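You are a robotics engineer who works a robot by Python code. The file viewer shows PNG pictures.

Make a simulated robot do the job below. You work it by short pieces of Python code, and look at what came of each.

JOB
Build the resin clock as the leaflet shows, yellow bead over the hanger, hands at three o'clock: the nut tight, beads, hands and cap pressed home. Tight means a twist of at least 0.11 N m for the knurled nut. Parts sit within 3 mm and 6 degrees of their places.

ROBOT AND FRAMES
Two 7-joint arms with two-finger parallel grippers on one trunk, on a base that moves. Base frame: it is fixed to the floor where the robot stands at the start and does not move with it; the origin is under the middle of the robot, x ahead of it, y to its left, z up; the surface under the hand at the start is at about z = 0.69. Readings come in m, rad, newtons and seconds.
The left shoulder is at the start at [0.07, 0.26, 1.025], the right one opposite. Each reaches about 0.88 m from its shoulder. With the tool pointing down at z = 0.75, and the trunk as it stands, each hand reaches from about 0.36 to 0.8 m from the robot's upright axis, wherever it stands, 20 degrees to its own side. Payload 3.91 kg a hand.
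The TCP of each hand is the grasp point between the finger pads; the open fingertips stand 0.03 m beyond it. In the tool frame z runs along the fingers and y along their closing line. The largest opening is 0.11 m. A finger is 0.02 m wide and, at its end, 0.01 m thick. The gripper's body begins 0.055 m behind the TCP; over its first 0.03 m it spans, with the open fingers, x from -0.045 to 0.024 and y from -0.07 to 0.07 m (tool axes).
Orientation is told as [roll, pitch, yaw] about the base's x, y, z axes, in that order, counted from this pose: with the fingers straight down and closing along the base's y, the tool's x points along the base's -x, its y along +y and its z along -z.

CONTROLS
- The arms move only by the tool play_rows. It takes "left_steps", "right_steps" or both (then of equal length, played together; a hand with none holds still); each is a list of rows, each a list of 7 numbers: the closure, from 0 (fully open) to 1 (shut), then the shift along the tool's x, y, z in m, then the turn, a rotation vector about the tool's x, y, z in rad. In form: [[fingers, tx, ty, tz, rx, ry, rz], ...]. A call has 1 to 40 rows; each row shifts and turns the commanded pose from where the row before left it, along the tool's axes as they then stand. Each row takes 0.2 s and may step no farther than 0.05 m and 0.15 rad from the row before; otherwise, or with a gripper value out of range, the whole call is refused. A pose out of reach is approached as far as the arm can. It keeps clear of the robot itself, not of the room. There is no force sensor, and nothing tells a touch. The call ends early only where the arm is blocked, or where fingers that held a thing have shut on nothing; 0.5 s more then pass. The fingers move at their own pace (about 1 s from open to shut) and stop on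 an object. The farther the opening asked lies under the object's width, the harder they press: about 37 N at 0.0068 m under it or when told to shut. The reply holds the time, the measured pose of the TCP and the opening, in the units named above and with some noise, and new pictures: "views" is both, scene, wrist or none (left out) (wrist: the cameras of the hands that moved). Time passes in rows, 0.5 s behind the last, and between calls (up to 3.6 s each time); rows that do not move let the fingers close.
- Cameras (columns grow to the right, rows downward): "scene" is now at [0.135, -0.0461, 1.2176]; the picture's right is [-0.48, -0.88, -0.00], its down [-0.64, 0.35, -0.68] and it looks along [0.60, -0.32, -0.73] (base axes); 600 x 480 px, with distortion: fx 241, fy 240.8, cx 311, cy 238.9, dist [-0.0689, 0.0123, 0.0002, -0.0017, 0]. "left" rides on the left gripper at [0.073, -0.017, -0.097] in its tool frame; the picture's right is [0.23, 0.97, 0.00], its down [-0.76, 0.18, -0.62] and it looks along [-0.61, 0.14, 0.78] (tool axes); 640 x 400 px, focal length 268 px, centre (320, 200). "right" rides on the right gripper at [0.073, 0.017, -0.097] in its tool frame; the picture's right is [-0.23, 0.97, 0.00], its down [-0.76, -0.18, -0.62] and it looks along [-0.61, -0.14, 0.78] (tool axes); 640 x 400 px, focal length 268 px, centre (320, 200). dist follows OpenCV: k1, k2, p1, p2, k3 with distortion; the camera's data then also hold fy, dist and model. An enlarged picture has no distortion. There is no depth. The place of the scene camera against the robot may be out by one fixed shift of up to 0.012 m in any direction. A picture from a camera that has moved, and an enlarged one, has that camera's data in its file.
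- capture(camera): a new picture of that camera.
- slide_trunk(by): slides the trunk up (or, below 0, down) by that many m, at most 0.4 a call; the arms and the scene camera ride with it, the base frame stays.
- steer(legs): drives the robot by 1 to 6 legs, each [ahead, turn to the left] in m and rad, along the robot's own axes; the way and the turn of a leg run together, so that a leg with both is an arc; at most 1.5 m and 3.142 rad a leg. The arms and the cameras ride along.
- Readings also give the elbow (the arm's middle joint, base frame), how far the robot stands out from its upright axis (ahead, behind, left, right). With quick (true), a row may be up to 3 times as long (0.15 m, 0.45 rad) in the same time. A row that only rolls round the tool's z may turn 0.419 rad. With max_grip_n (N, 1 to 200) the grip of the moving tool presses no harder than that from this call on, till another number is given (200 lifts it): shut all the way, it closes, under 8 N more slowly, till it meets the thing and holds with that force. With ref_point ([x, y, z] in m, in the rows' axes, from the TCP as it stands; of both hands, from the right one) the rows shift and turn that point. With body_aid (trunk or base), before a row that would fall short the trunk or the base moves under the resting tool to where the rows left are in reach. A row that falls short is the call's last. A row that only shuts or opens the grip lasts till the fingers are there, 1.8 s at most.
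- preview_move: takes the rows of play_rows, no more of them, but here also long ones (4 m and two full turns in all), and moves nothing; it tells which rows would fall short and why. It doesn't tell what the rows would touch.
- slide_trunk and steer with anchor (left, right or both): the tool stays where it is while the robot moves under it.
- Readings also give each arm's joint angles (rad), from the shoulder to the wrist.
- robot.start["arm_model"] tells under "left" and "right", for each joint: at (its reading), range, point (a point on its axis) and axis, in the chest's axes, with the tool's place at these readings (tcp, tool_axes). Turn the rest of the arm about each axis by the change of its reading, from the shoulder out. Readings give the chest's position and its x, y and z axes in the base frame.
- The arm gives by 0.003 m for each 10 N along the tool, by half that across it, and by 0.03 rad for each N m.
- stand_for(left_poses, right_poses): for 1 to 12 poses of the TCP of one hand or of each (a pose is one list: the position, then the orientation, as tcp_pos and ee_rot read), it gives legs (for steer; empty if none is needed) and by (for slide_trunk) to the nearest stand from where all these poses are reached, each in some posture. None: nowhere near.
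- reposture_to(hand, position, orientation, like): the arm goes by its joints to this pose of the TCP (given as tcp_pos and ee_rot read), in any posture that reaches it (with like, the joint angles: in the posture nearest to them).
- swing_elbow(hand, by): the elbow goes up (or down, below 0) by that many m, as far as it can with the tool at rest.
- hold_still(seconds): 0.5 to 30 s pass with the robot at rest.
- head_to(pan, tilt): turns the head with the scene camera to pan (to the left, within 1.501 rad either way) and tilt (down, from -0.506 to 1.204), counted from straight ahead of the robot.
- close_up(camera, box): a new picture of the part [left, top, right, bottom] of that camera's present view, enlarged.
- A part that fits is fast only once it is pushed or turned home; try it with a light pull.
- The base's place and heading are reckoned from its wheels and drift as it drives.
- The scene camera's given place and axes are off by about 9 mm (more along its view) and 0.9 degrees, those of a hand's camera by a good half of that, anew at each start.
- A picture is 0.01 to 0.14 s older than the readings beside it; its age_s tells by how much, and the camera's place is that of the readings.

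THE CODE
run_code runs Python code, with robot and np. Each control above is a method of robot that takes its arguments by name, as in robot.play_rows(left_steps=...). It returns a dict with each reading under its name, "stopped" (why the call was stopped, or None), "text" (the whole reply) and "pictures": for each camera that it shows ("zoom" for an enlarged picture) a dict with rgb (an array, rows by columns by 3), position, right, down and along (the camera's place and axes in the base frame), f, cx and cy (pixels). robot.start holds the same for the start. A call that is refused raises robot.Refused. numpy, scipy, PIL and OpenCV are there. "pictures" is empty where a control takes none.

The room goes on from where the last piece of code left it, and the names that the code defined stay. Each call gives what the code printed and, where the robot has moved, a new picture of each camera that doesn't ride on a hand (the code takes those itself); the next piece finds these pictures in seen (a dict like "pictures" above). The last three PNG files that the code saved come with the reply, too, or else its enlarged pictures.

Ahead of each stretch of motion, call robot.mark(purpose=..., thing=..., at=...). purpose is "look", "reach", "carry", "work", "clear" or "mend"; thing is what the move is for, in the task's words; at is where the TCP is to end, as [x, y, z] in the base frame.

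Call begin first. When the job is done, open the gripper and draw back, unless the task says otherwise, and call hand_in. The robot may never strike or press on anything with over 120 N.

Request:
begin()

```text
The code runs in /workdir/runs/start0.
time_s: 0.0
left_tcp_pos: [0.3165, -0.002, 1.0097]
left_ee_rot: [0.0, -0.002, 0.002]
left_width: 0.1101
left_joint angles: [2.307, 0.045, -1.431, 2.059, -1.307, 0.714, -2.545]
left_elbow: [0.349, 0.2438, 1.2815]
right_tcp_pos: [0.3918, -0.4958, 1.0129]
right_ee_rot: [0.0, -0.001, 0.0]
right_width: 0.1097
right_joint angles: [-0.166, 2.334, 0.269, 1.892, -1.323, 0.716, 2.159]
right_elbow: [0.1452, -0.5248, 1.2829]
trunk travel left (down, up): [-0.535, 0.405]
robot x, y, heading: [0.0002, -0.0022, 0.005]
stands out: [0.446, 0.284, 0.324, 0.61]
chest position: [0.0011, 0.0, 1.0254]
chest axes: [[1.0, 0.0, -0.0001], [0.0, 1.0, 0.0002], [0.0001, -0.0002, 1.0]]
head pan, tilt: [-0.496, 0.822]
at 0 s; pictures: scene
```

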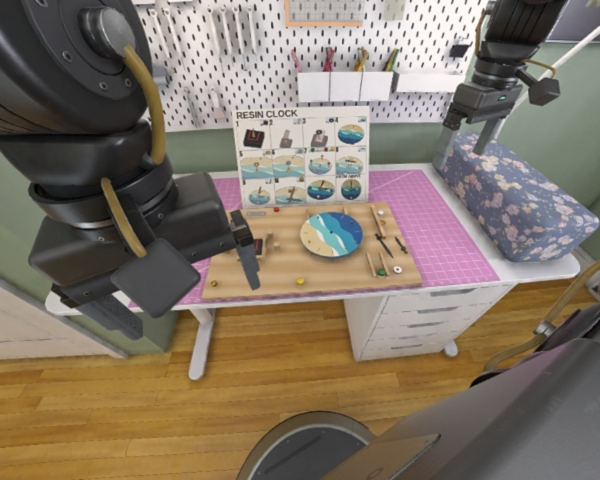

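```python
from PIL import Image
import json
print(robot.start.keys())
print(robot.start['text'])
print(robot.start['arm_model'])
def save(p,name):
    Image.fromarray(p['rgb']).save(name)
r=robot.close_up(camera='scene',box=[228,100,378,215])
print(r['text']); print({k:v for k,v in r['pictures']['zoom'].items() if k!='rgb'})
print(r['pictures']['zoom']['rgb'].shape)
save(r['pictures']['zoom'],'leaf.png')
r=robot.close_up(camera='scene',box=[195,195,315,305]); save(r['pictures']['zoom'],'b1.png')
r=robot.close_up(camera='scene',box=[295,190,430,300]); save(r['pictures']['zoom'],'b2.png')
```

```text
dict_keys(['stopped', 'text', 'time_s', 'left_tcp_pos', 'left_ee_rot', 'left_width', 'left_joint angles', 'left_elbow', 'right_tcp_pos', 'right_ee_rot', 'right_width', 'right_joint angles', 'right_elbow', 'trunk travel left (down, up)', 'robot x, y, heading', 'stands out', 'chest position', 'chest axes', 'head pan, tilt', 'pictures', 'arm_model'])
time_s: 0.0
left_tcp_pos: [0.3165, -0.002, 1.0097]
left_ee_rot: [0.0, -0.002, 0.002]
left_width: 0.1101
left_joint angles: [2.307, 0.045, -1.431, 2.059, -1.307, 0.714, -2.545]
left_elbow: [0.349, 0.2438, 1.2815]
right_tcp_pos: [0.3918, -0.4958, 1.0129]
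right_ee_rot: [0.0, -0.001, 0.0]
right_width: 0.1097
right_joint angles: [-0.166, 2.334, 0.269, 1.892, -1.323, 0.716, 2.159]
right_elbow: [0.1452, -0.5248, 1.2829]
trunk travel left (down, up): [-0.535, 0.405]
robot x, y, heading: [0.0002, -0.0022, 0.005]
stands out: [0.446, 0.284, 0.324, 0.61]
chest position: [0.0011, 0.0, 1.0254]
chest axes: [[1.0, 0.0, -0.0001], [0.0, 1.0, 0.0002], [0.0001, -0.0002, 1.0]]
head pan, tilt: [-0.496, 0.822]
{'left': {'at': [2.3075, 0.0459, -1.43065, 2.05896, -1.30778, 0.71471, -2.54556], 'range': [[-1.15192, 2.96706], [-0.40143, 2.56563], [-2.56563, 2.56563], [0.03491, 2.51327], [-1.46608, 1.46608], [-2.00713, 2.00713], [-3.00197, 3.00197]], 'point': [[0.0699, 0.188, 0.0], [0.0699, 0.2604, 0.0], [0.1539, 0.2656, 0.0762], [0.348, 0.2471, 0.2582], [0.2745, 0.0262, 0.2329], [0.3166, -0.0023, 0.1744], [0.3166, -0.0023, 0.1194]], 'axis': [[0.0, -1.0, 0.0002], [-0.6719, 0.0002, 0.7406], [-0.7399, -0.046, -0.6712], [0.6701, -0.1397, -0.729], [-0.6252, 0.4233, -0.6557], [0.5606, 0.8281, 0.0001], [-0.0004, 0.0002, 1.0]], 'slides': [False, False, False, False, False, False, False], 'tcp': [0.3167, -0.0023, -0.0156], 'tool_axes': [[-1.0, -0.0009, -0.0004], [-0.0009, 1.0, -0.0002], [0.0004, -0.0002, -1.0]]}, 'right': {'at': [-0.16511, 2.33316, 0.2693, 1.89194, -1.32279, 0.71576, 2.15862], 'range': [[-1.15192, 2.96706], [-0.40143, 2.56563], [-2.56563, 2.56563], [0.03491, 2.51327], [-1.46608, 1.46608], [-2.00713, 2.00713], [-3.00197, 3.00197]], 'point': [[0.0699, -0.1876, 0.0001], [0.0699, -0.2599, 0.0001], [0.0828, -0.342, 0.0775], [0.1433, -0.5278, 0.259], [0.3643, -0.4538, 0.2363], [0.3924, -0.4962, 0.1778], [0.3925, -0.4963, 0.1228]], 'axis': [[0.0, -1.0, 0.0002], [-0.9864, 0.0, 0.1643], [0.1135, -0.723, 0.6815], [-0.148, 0.6659, 0.7312], [0.4178,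 -0.628, 0.6565], [0.8326, 0.5539, -0.0001], [0.0002, -0.0005, -1.0]], 'slides': [False, False, False, False, False, False, False], 'tcp': [0.3925, -0.4963, -0.0122], 'tool_axes': [[-1.0, 0.0007, -0.0002], [0.0007, 1.0, -0.0005], [0.0002, -0.0005, -1.0]]}}
3.88 times; it has an f, cx and cy of its own
{'position': array([ 0.135 , -0.0461,  1.2176]), 'right': array([-4.760e-01, -8.795e-01, -1.000e-04]), 'down': array([-0.6448,  0.3491, -0.6799]), 'along': array([ 0.598 , -0.3236, -0.7333]), 'f': 935.8, 'cx': 331.2, 'cy': 563.8, 'age_s': 0.108}
(479, 600, 3)
at 0 s; pictures: leaf.png, b1.png, b2.png
```

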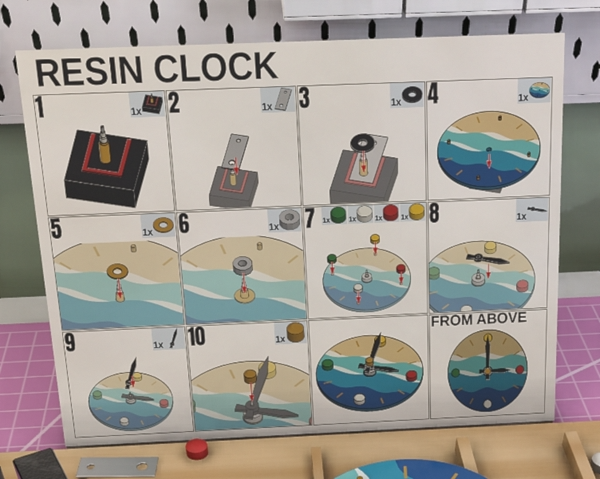

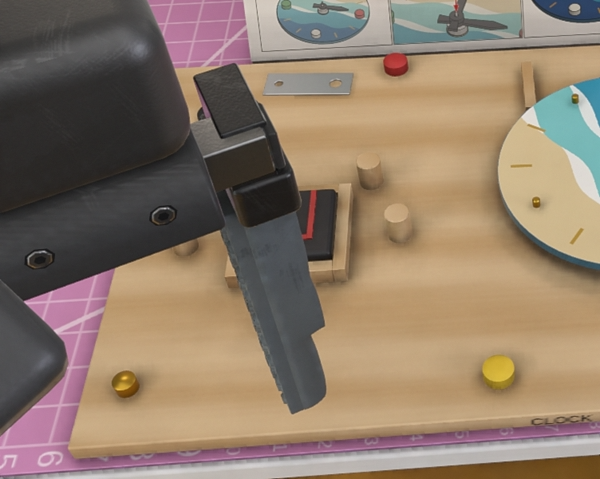

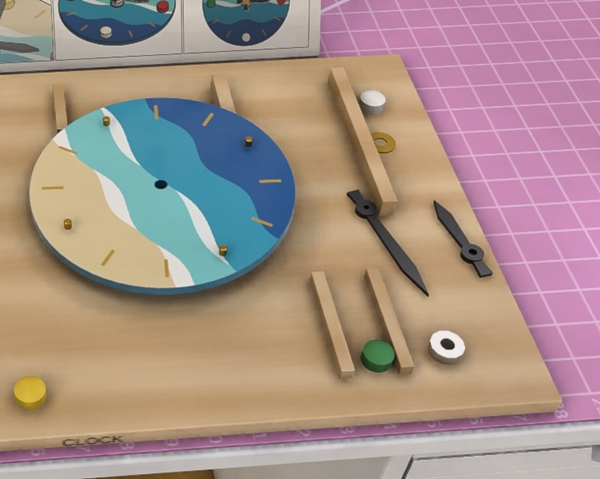

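```python
def zoom(box,name,cam='scene'):
    r=robot.close_up(camera=cam,box=box); p=r['pictures']['zoom']; save(p,name); return p
p=zoom([232,115,306,180],'l1.png')
p=zoom([300,112,374,178],'l2.png')
p=zoom([300,150,374,210],'l3.png')
```

```text
at 0 s; pictures: l1.png, l2.png, l3.png
```

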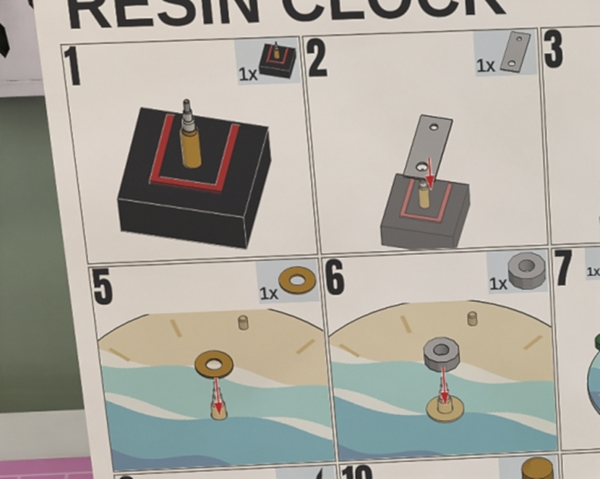

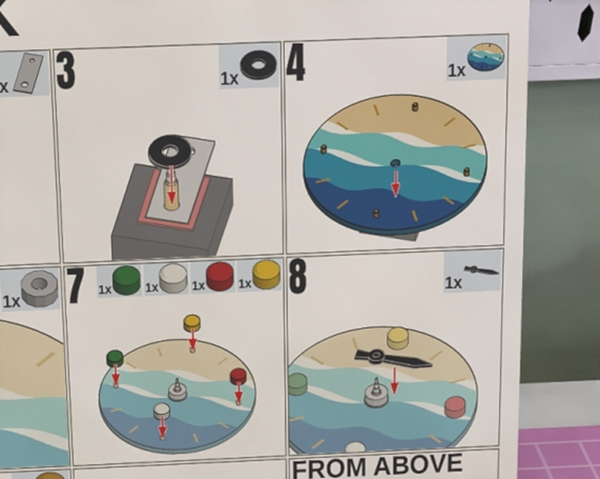

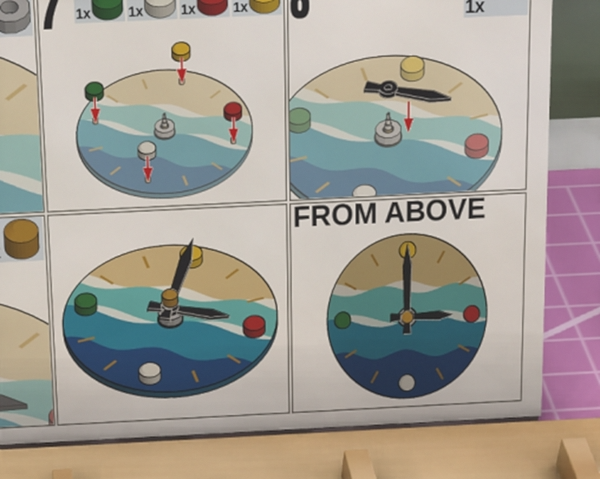

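```python
p=zoom([236,165,310,215],'l4.png')
for c in ['left','right']:
    r=robot.capture(camera=c); p=r['pictures'][c]; save(p,c+'.png'); print({k:v for k,v in p.items() if k!='rgb'})
```

```text
{'position': array([ 0.2461, -0.0194,  1.1062]), 'right': array([-2.279e-01,  9.736e-01, -1.000e-04]), 'down': array([0.7613, 0.1783, 0.6233]), 'along': array([ 0.6069,  0.1419, -0.7819]), 'f': 268.5, 'cx': 320.0, 'cy': 200.0, 'age_s': 0.076}
{'position': array([ 0.3196, -0.4796,  1.1107]), 'right': array([ 2.272e-01,  9.739e-01, -1.000e-04]), 'down': array([ 0.7622, -0.1778,  0.6225]), 'along': array([ 0.6062, -0.1415, -0.7826]), 'f': 268.5, 'cx': 320.0, 'cy': 200.0, 'age_s': 0.087}
at 0 s; pictures: l4.png, left.png, right.png
```

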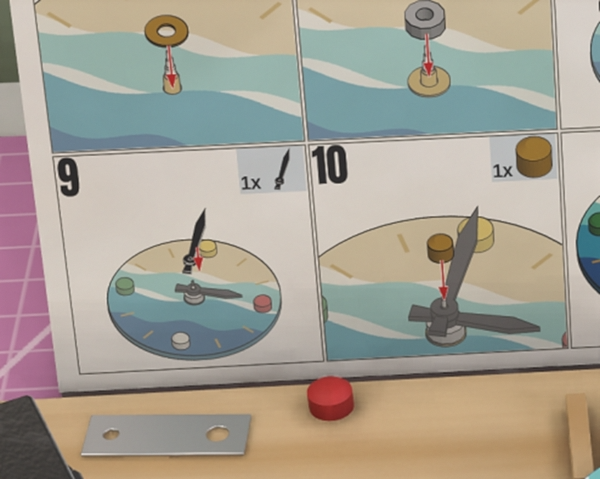

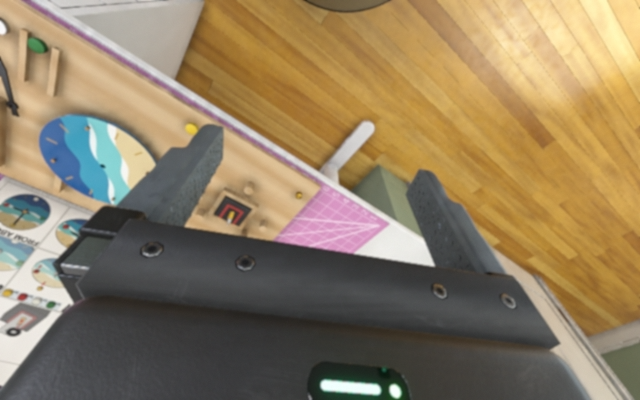

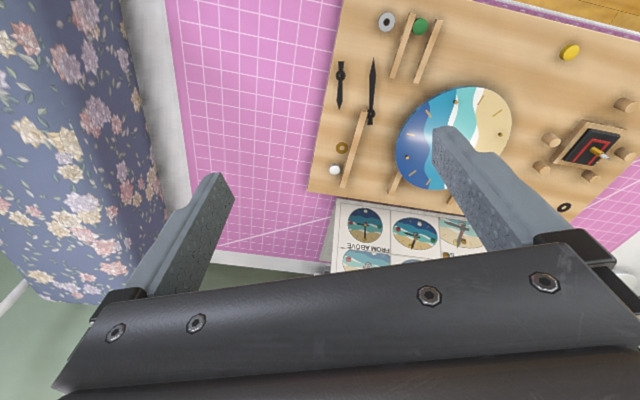

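```python
pR1=zoom([500,80,640,230],'r1.png','right')
pR2=zoom([310,0,470,200],'r2.png','right')
pL1=zoom([190,160,320,250],'l1.png','left')
print(pR1['rgb'].shape,pR1['f'],pR2['f'],pL1['f'])
```

```text
(400, 640, 3) 716.1 537.1 1193.5
at 0 s; pictures: r1.png, r2.png, l1.png
```

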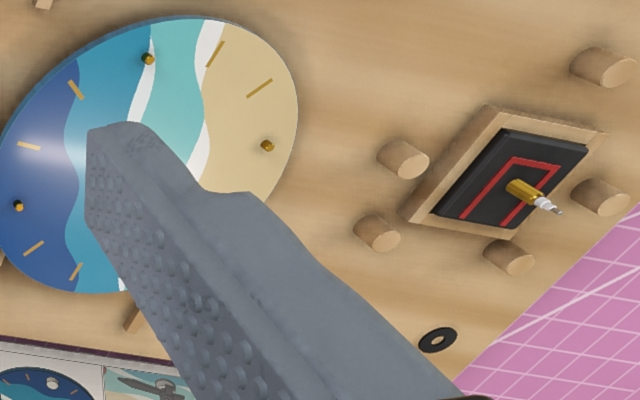

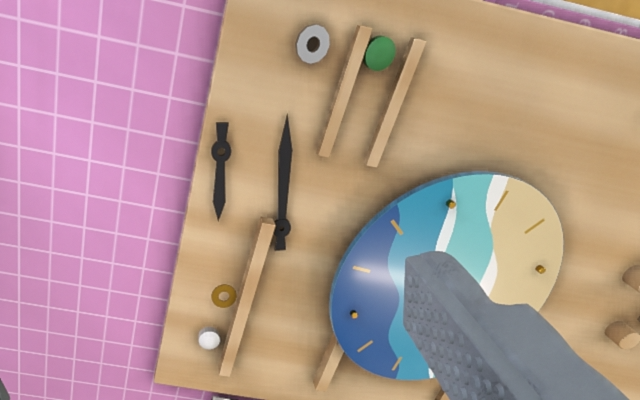

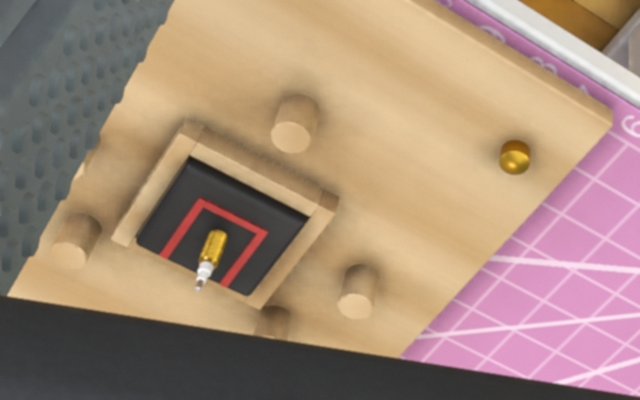

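```python
import cv2, pickle
from scipy.spatial.transform import Rotation as Rot
def ray(p,u,v):
    d=p['along']+p['right']*(u-p['cx'])/p['f']+p['down']*(v-p['cy'])/p['f']
    return np.array(p['position'],float),d/np.linalg.norm(d)
def onz(p,u,v,z):
    o,d=ray(p,u,v); return o+d*(z-o[2])/d[2]
def proj(p,X):
    d=np.asarray(X,float)-p['position']
    return np.stack([p['cx']+p['f']*(d@p['right'])/(d@p['along']),p['cy']+p['f']*(d@p['down'])/(d@p['along'])],-1)
def tri(obs):
    A=np.zeros((3,3));b=np.zeros(3);rs=[]
    for p,u,v in obs:
        o,d=ray(p,u,v);M=np.eye(3)-np.outer(d,d);A+=M;b+=M@o;rs.append((o,M))
    X=np.linalg.solve(A,b)
    return X,[round(float(np.linalg.norm(M@(X-o))*1000),2) for o,M in rs]
S1=zoom([335,200,435,280],'s1.png')
S2=zoom([283,195,383,275],'s2.png')
S3=zoom([215,200,315,280],'s3.png')
for p in (S1,S2,S3): print({k:v for k,v in p.items() if k!='rgb'})
```

```text
{'position': array([ 0.135 , -0.0461,  1.2176]), 'right': array([-4.760e-01, -8.795e-01, -1.000e-04]), 'down': array([-0.6448,  0.3491, -0.6799]), 'along': array([ 0.598 , -0.3236, -0.7333]), 'f': 1405.9, 'cx': -140.1, 'cy': 232.9, 'age_s': 0.108}
{'position': array([ 0.135 , -0.0461,  1.2176]), 'right': array([-4.760e-01, -8.795e-01, -1.000e-04]), 'down': array([-0.6448,  0.3491, -0.6799]), 'along': array([ 0.598 , -0.3236, -0.7333]), 'f': 1427.1, 'cx': 167.7, 'cy': 262.7, 'age_s': 0.108}
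{'position': array([ 0.135 , -0.0461,  1.2176]), 'right': array([-4.760e-01, -8.795e-01, -1.000e-04]), 'down': array([-0.6448,  0.3491, -0.6799]), 'along': array([ 0.598 , -0.3236, -0.7333]), 'f': 1425.4, 'cx': 575.0, 'cy': 232.8, 'age_s': 0.108}
at 0 s; pictures: s1.png, s2.png, s3.png
```

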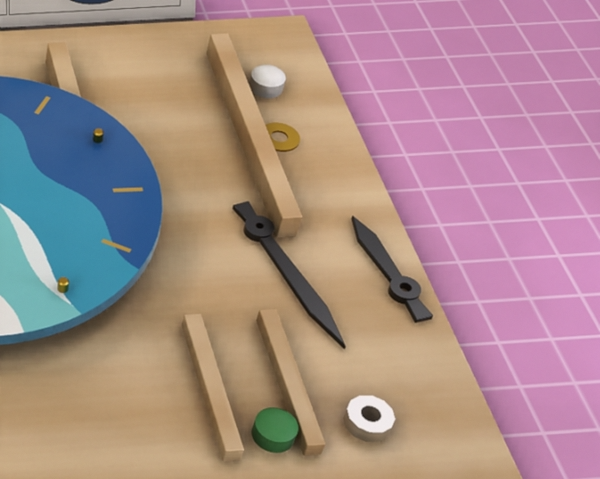

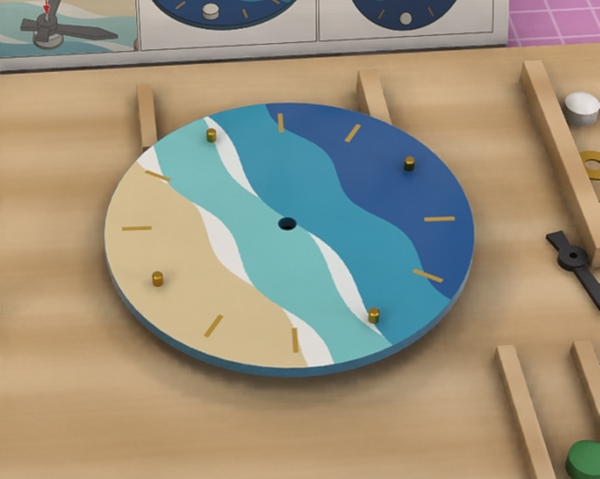

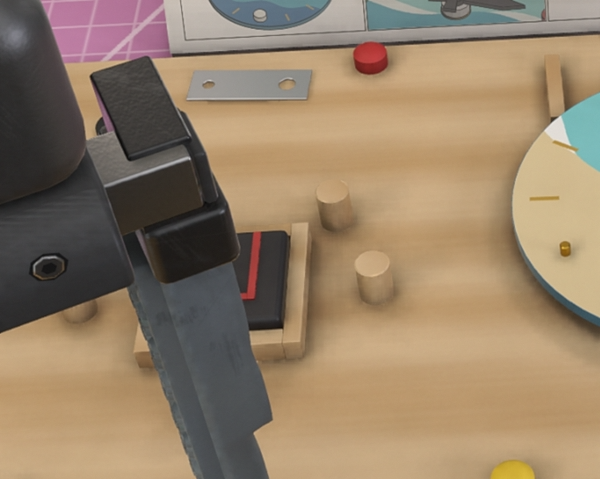

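```python
pairs={'nut':((371,413),(313,44)),'mtip':((345,347),(287,114)),'htip':((353,216),(219,220)),'hhub':((404,287),(221,151)),'bw':((280,136),(224,296)),'white':((268,76),(209,340)),'corner':((305,16),(155,383)),'pinblue':((98,132),(354,316)),'green':((275,425),(380,53)),'mhub':((259,226),(282,228))}
for k,(a,b) in pairs.items():
    X,e=tri([(S1,*a),(pR2,*b)]); print(k,X.round(4),e)
print(tri([(S3,372,263),(pR1,414,165)]))
print(tri([(S3,332,190),(pR1,386,240),(pL1,70,252)]))
print(tri([(pR1,561,212),(pL1,198,288)]))
print(tri([(pR1,621,73),(pL1,291,136)]))
print(tri([(pR1,615,204),(pL1,355,304)]))
```

```text
nut [ 0.3589 -0.4117  0.7135] [13.42, 13.42]
mtip [ 0.3948 -0.4307  0.7095] [13.42, 13.42]
htip [ 0.4529 -0.4871  0.7156] [12.69, 12.69]
hhub [ 0.4072 -0.4776  0.7128] [12.93, 12.93]
bw [ 0.5143 -0.4938  0.7169] [12.07, 12.07]
white [ 0.5477 -0.5124  0.7251] [11.41, 11.41]
corner [ 0.5813 -0.5676  0.7227] [12.11, 12.11]
pinblue [ 0.5439 -0.3973  0.7382] [11.11, 11.11]
green [ 0.3737 -0.3713  0.7133] [12.81, 12.81]
mhub [ 0.4696 -0.4425  0.7156] [12.38, 12.38]
(array([ 0.57591715, -0.17183919,  0.72668552]), [9.68, 9.68])
(array([ 0.63252649, -0.17034495,  0.72387632]), [11.01, 7.7, 4.5])
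(array([ 0.61264096, -0.10449675,  0.75828644]), [2.49, 2.49])
(array([ 0.54992464, -0.07742632,  0.72870348]), [2.19, 2.19])
(array([ 0.63839101, -0.04368873,  0.72849486]), [2.86, 2.86])
at 0 s; pictures: none, as the robot has not moved
```

```python
import time
t=time.time()
r=robot.capture(camera='right'); print(r.keys()); print(r['text']); print(time.time()-t)
P=[]
for i in range(6):
    t=time.time(); r=robot.close_up(camera='right',box=[420,110,526,176]); p=r['pictures']['zoom']; print(p['position'],p['along'],p['right'],p['f'],p['cx'],p['cy'],round(time.time()-t,2))
print(r.keys())
save(p,'f1.png')
zoom([160,160,266,226],'f2.png','right')
zoom([420,90,520,180],'f3.png','scene')
print([m for m in dir(robot) if not m.startswith('_')])
```

```text
dict_keys(['stopped', 'text', 'taken', 'pictures'])
taken
0.4294617176055908
[ 0.3196 -0.4796  1.1107] [ 0.6062 -0.1415 -0.7826] [ 2.272e-01  9.739e-01 -1.000e-04] 1621.4 -603.8 544.2 0.33
[ 0.3196 -0.4796  1.1107] [ 0.6062 -0.1415 -0.7826] [ 2.272e-01  9.739e-01 -1.000e-04] 1621.4 -603.8 544.2 0.23
[ 0.3196 -0.4796  1.1107] [ 0.6062 -0.1415 -0.7826] [ 2.272e-01  9.739e-01 -1.000e-04] 1621.4 -603.8 544.2 0.23
[ 0.3196 -0.4796  1.1107] [ 0.6062 -0.1415 -0.7826] [ 2.272e-01  9.739e-01 -1.000e-04] 1621.4 -603.8 544.2 0.22
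[ 0.3196 -0.4796  1.1107] [ 0.6062 -0.1415 -0.7826] [ 2.272e-01  9.739e-01 -1.000e-04] 1621.4 -603.8 544.2 0.23
[ 0.3196 -0.4796  1.1107] [ 0.6062 -0.1415 -0.7826] [ 2.272e-01  9.739e-01 -1.000e-04] 1621.4 -603.8 544.2 0.24
dict_keys(['stopped', 'text', '6.04 times; it has an f, cx and cy of its own', 'pictures'])
['Refused', 'start']
at 0 s; pictures: f1.png, f2.png, f3.png
```

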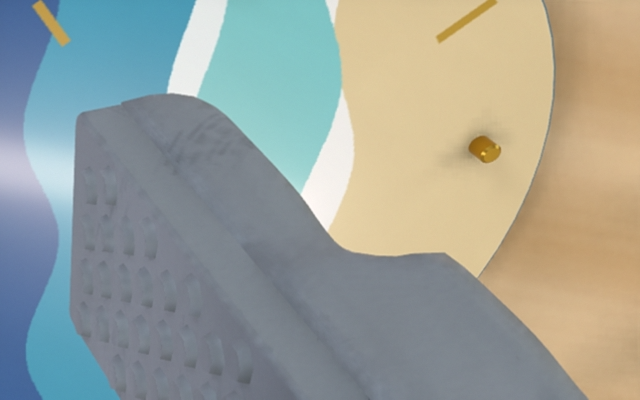

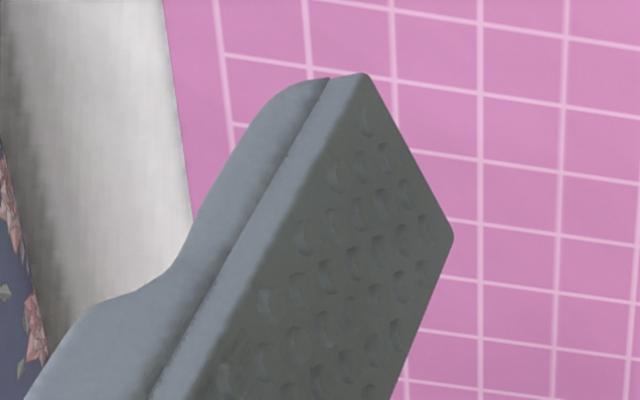

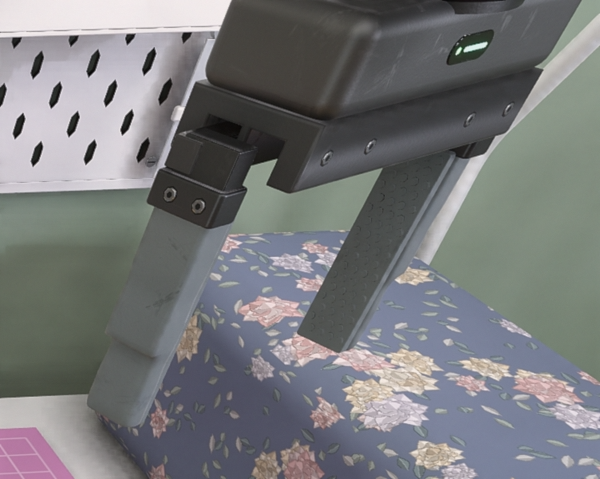

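```python
def mosaic(cam,box=None,k=4.0,base=None):
    W,H=(600,480) if cam=='scene' else (640,400)
    if box is None: box=[0,0,W,H]
    tw,th=W/k,H/k
    nx=max(1,int(np.ceil((box[2]-box[0]-tw)/(tw*0.92)))+1); ny=max(1,int(np.ceil((box[3]-box[1]-th)/(th*0.92)))+1)
    xs=np.linspace(box[0],box[2]-tw,nx) if nx>1 else [(box[0]+box[2]-tw)/2]
    ys=np.linspace(box[1],box[3]-th,ny) if ny>1 else [(box[1]+box[3]-th)/2]
    T=[]
    for y in ys:
        for x in xs:
            x=min(max(x,0),W-tw); y=min(max(y,0),H-th)
            b=[int(round(x)),int(round(y)),min(W,int(round(x+tw))),min(H,int(round(y+th)))]
            T.append(robot.close_up(camera=cam,box=b)['pictures']['zoom'])
    f=max(t['f'] for t in T)
    x0=min(-t['cx']/t['f'] for t in T);x1=max((t['rgb'].shape[1]-t['cx'])/t['f'] for t in T)
    y0=min(-t['cy']/t['f'] for t in T);y1=max((t['rgb'].shape[0]-t['cy'])/t['f'] for t in T)
    w,h=int((x1-x0)*f),int((y1-y0)*f); cx,cy=-x0*f,-y0*f
    acc=np.zeros((h,w,3),np.float32);wt=np.zeros((h,w),np.float32)
    for t in T:
        s=f/t['f']
        # pixel centres at index+0.5
        M=np.array([[s,0,cx-0.5-s*(t['cx']-0.5)],[0,s,cy-0.5-s*(t['cy']-0.5)]])
        hh,ww=t['rgb'].shape[:2]
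        m=np.outer(np.minimum(np.minimum(np.arange(hh),np.arange(hh)[::-1]),12)+.01,np.minimum(np.minimum(np.arange(ww),np.arange(ww)[::-1]),12)+.01).astype(np.float32)
        mw=cv2.warpAffine(m,M,(w,h))
        acc+=cv2.warpAffine(t['rgb'].astype(np.float32),M,(w,h),flags=cv2.INTER_CUBIC,borderMode=cv2.BORDER_REPLICATE)*mw[...,None];wt+=mw
    p={kk:np.array(T[0][kk],float) for kk in ('position','right','down','along')}
    p.update(rgb=np.clip(acc/np.maximum(wt,1e-9)[...,None],0,255).astype(np.uint8),f=f,cx=cx-0.5,cy=cy-0.5,cam=cam)
    return p
t=time.time()
MS0=mosaic('scene',[40,0,600,340],5)
MR0=mosaic('right',None,5)
ML0=mosaic('left',None,5)
print(time.time()-t,MS0['rgb'].shape,MR0['rgb'].shape)
save(MS0,'ms0.png');save(MR0,'mr0.png');save(ML0,'ml0.png')
pickle.dump((MS0,MR0,ML0),open('m0.pkl','wb'))
```

```text
54.246856927871704 (1878, 3059, 3) (2000, 3200, 3)
at 0 s; pictures: none, as the robot has not moved
```

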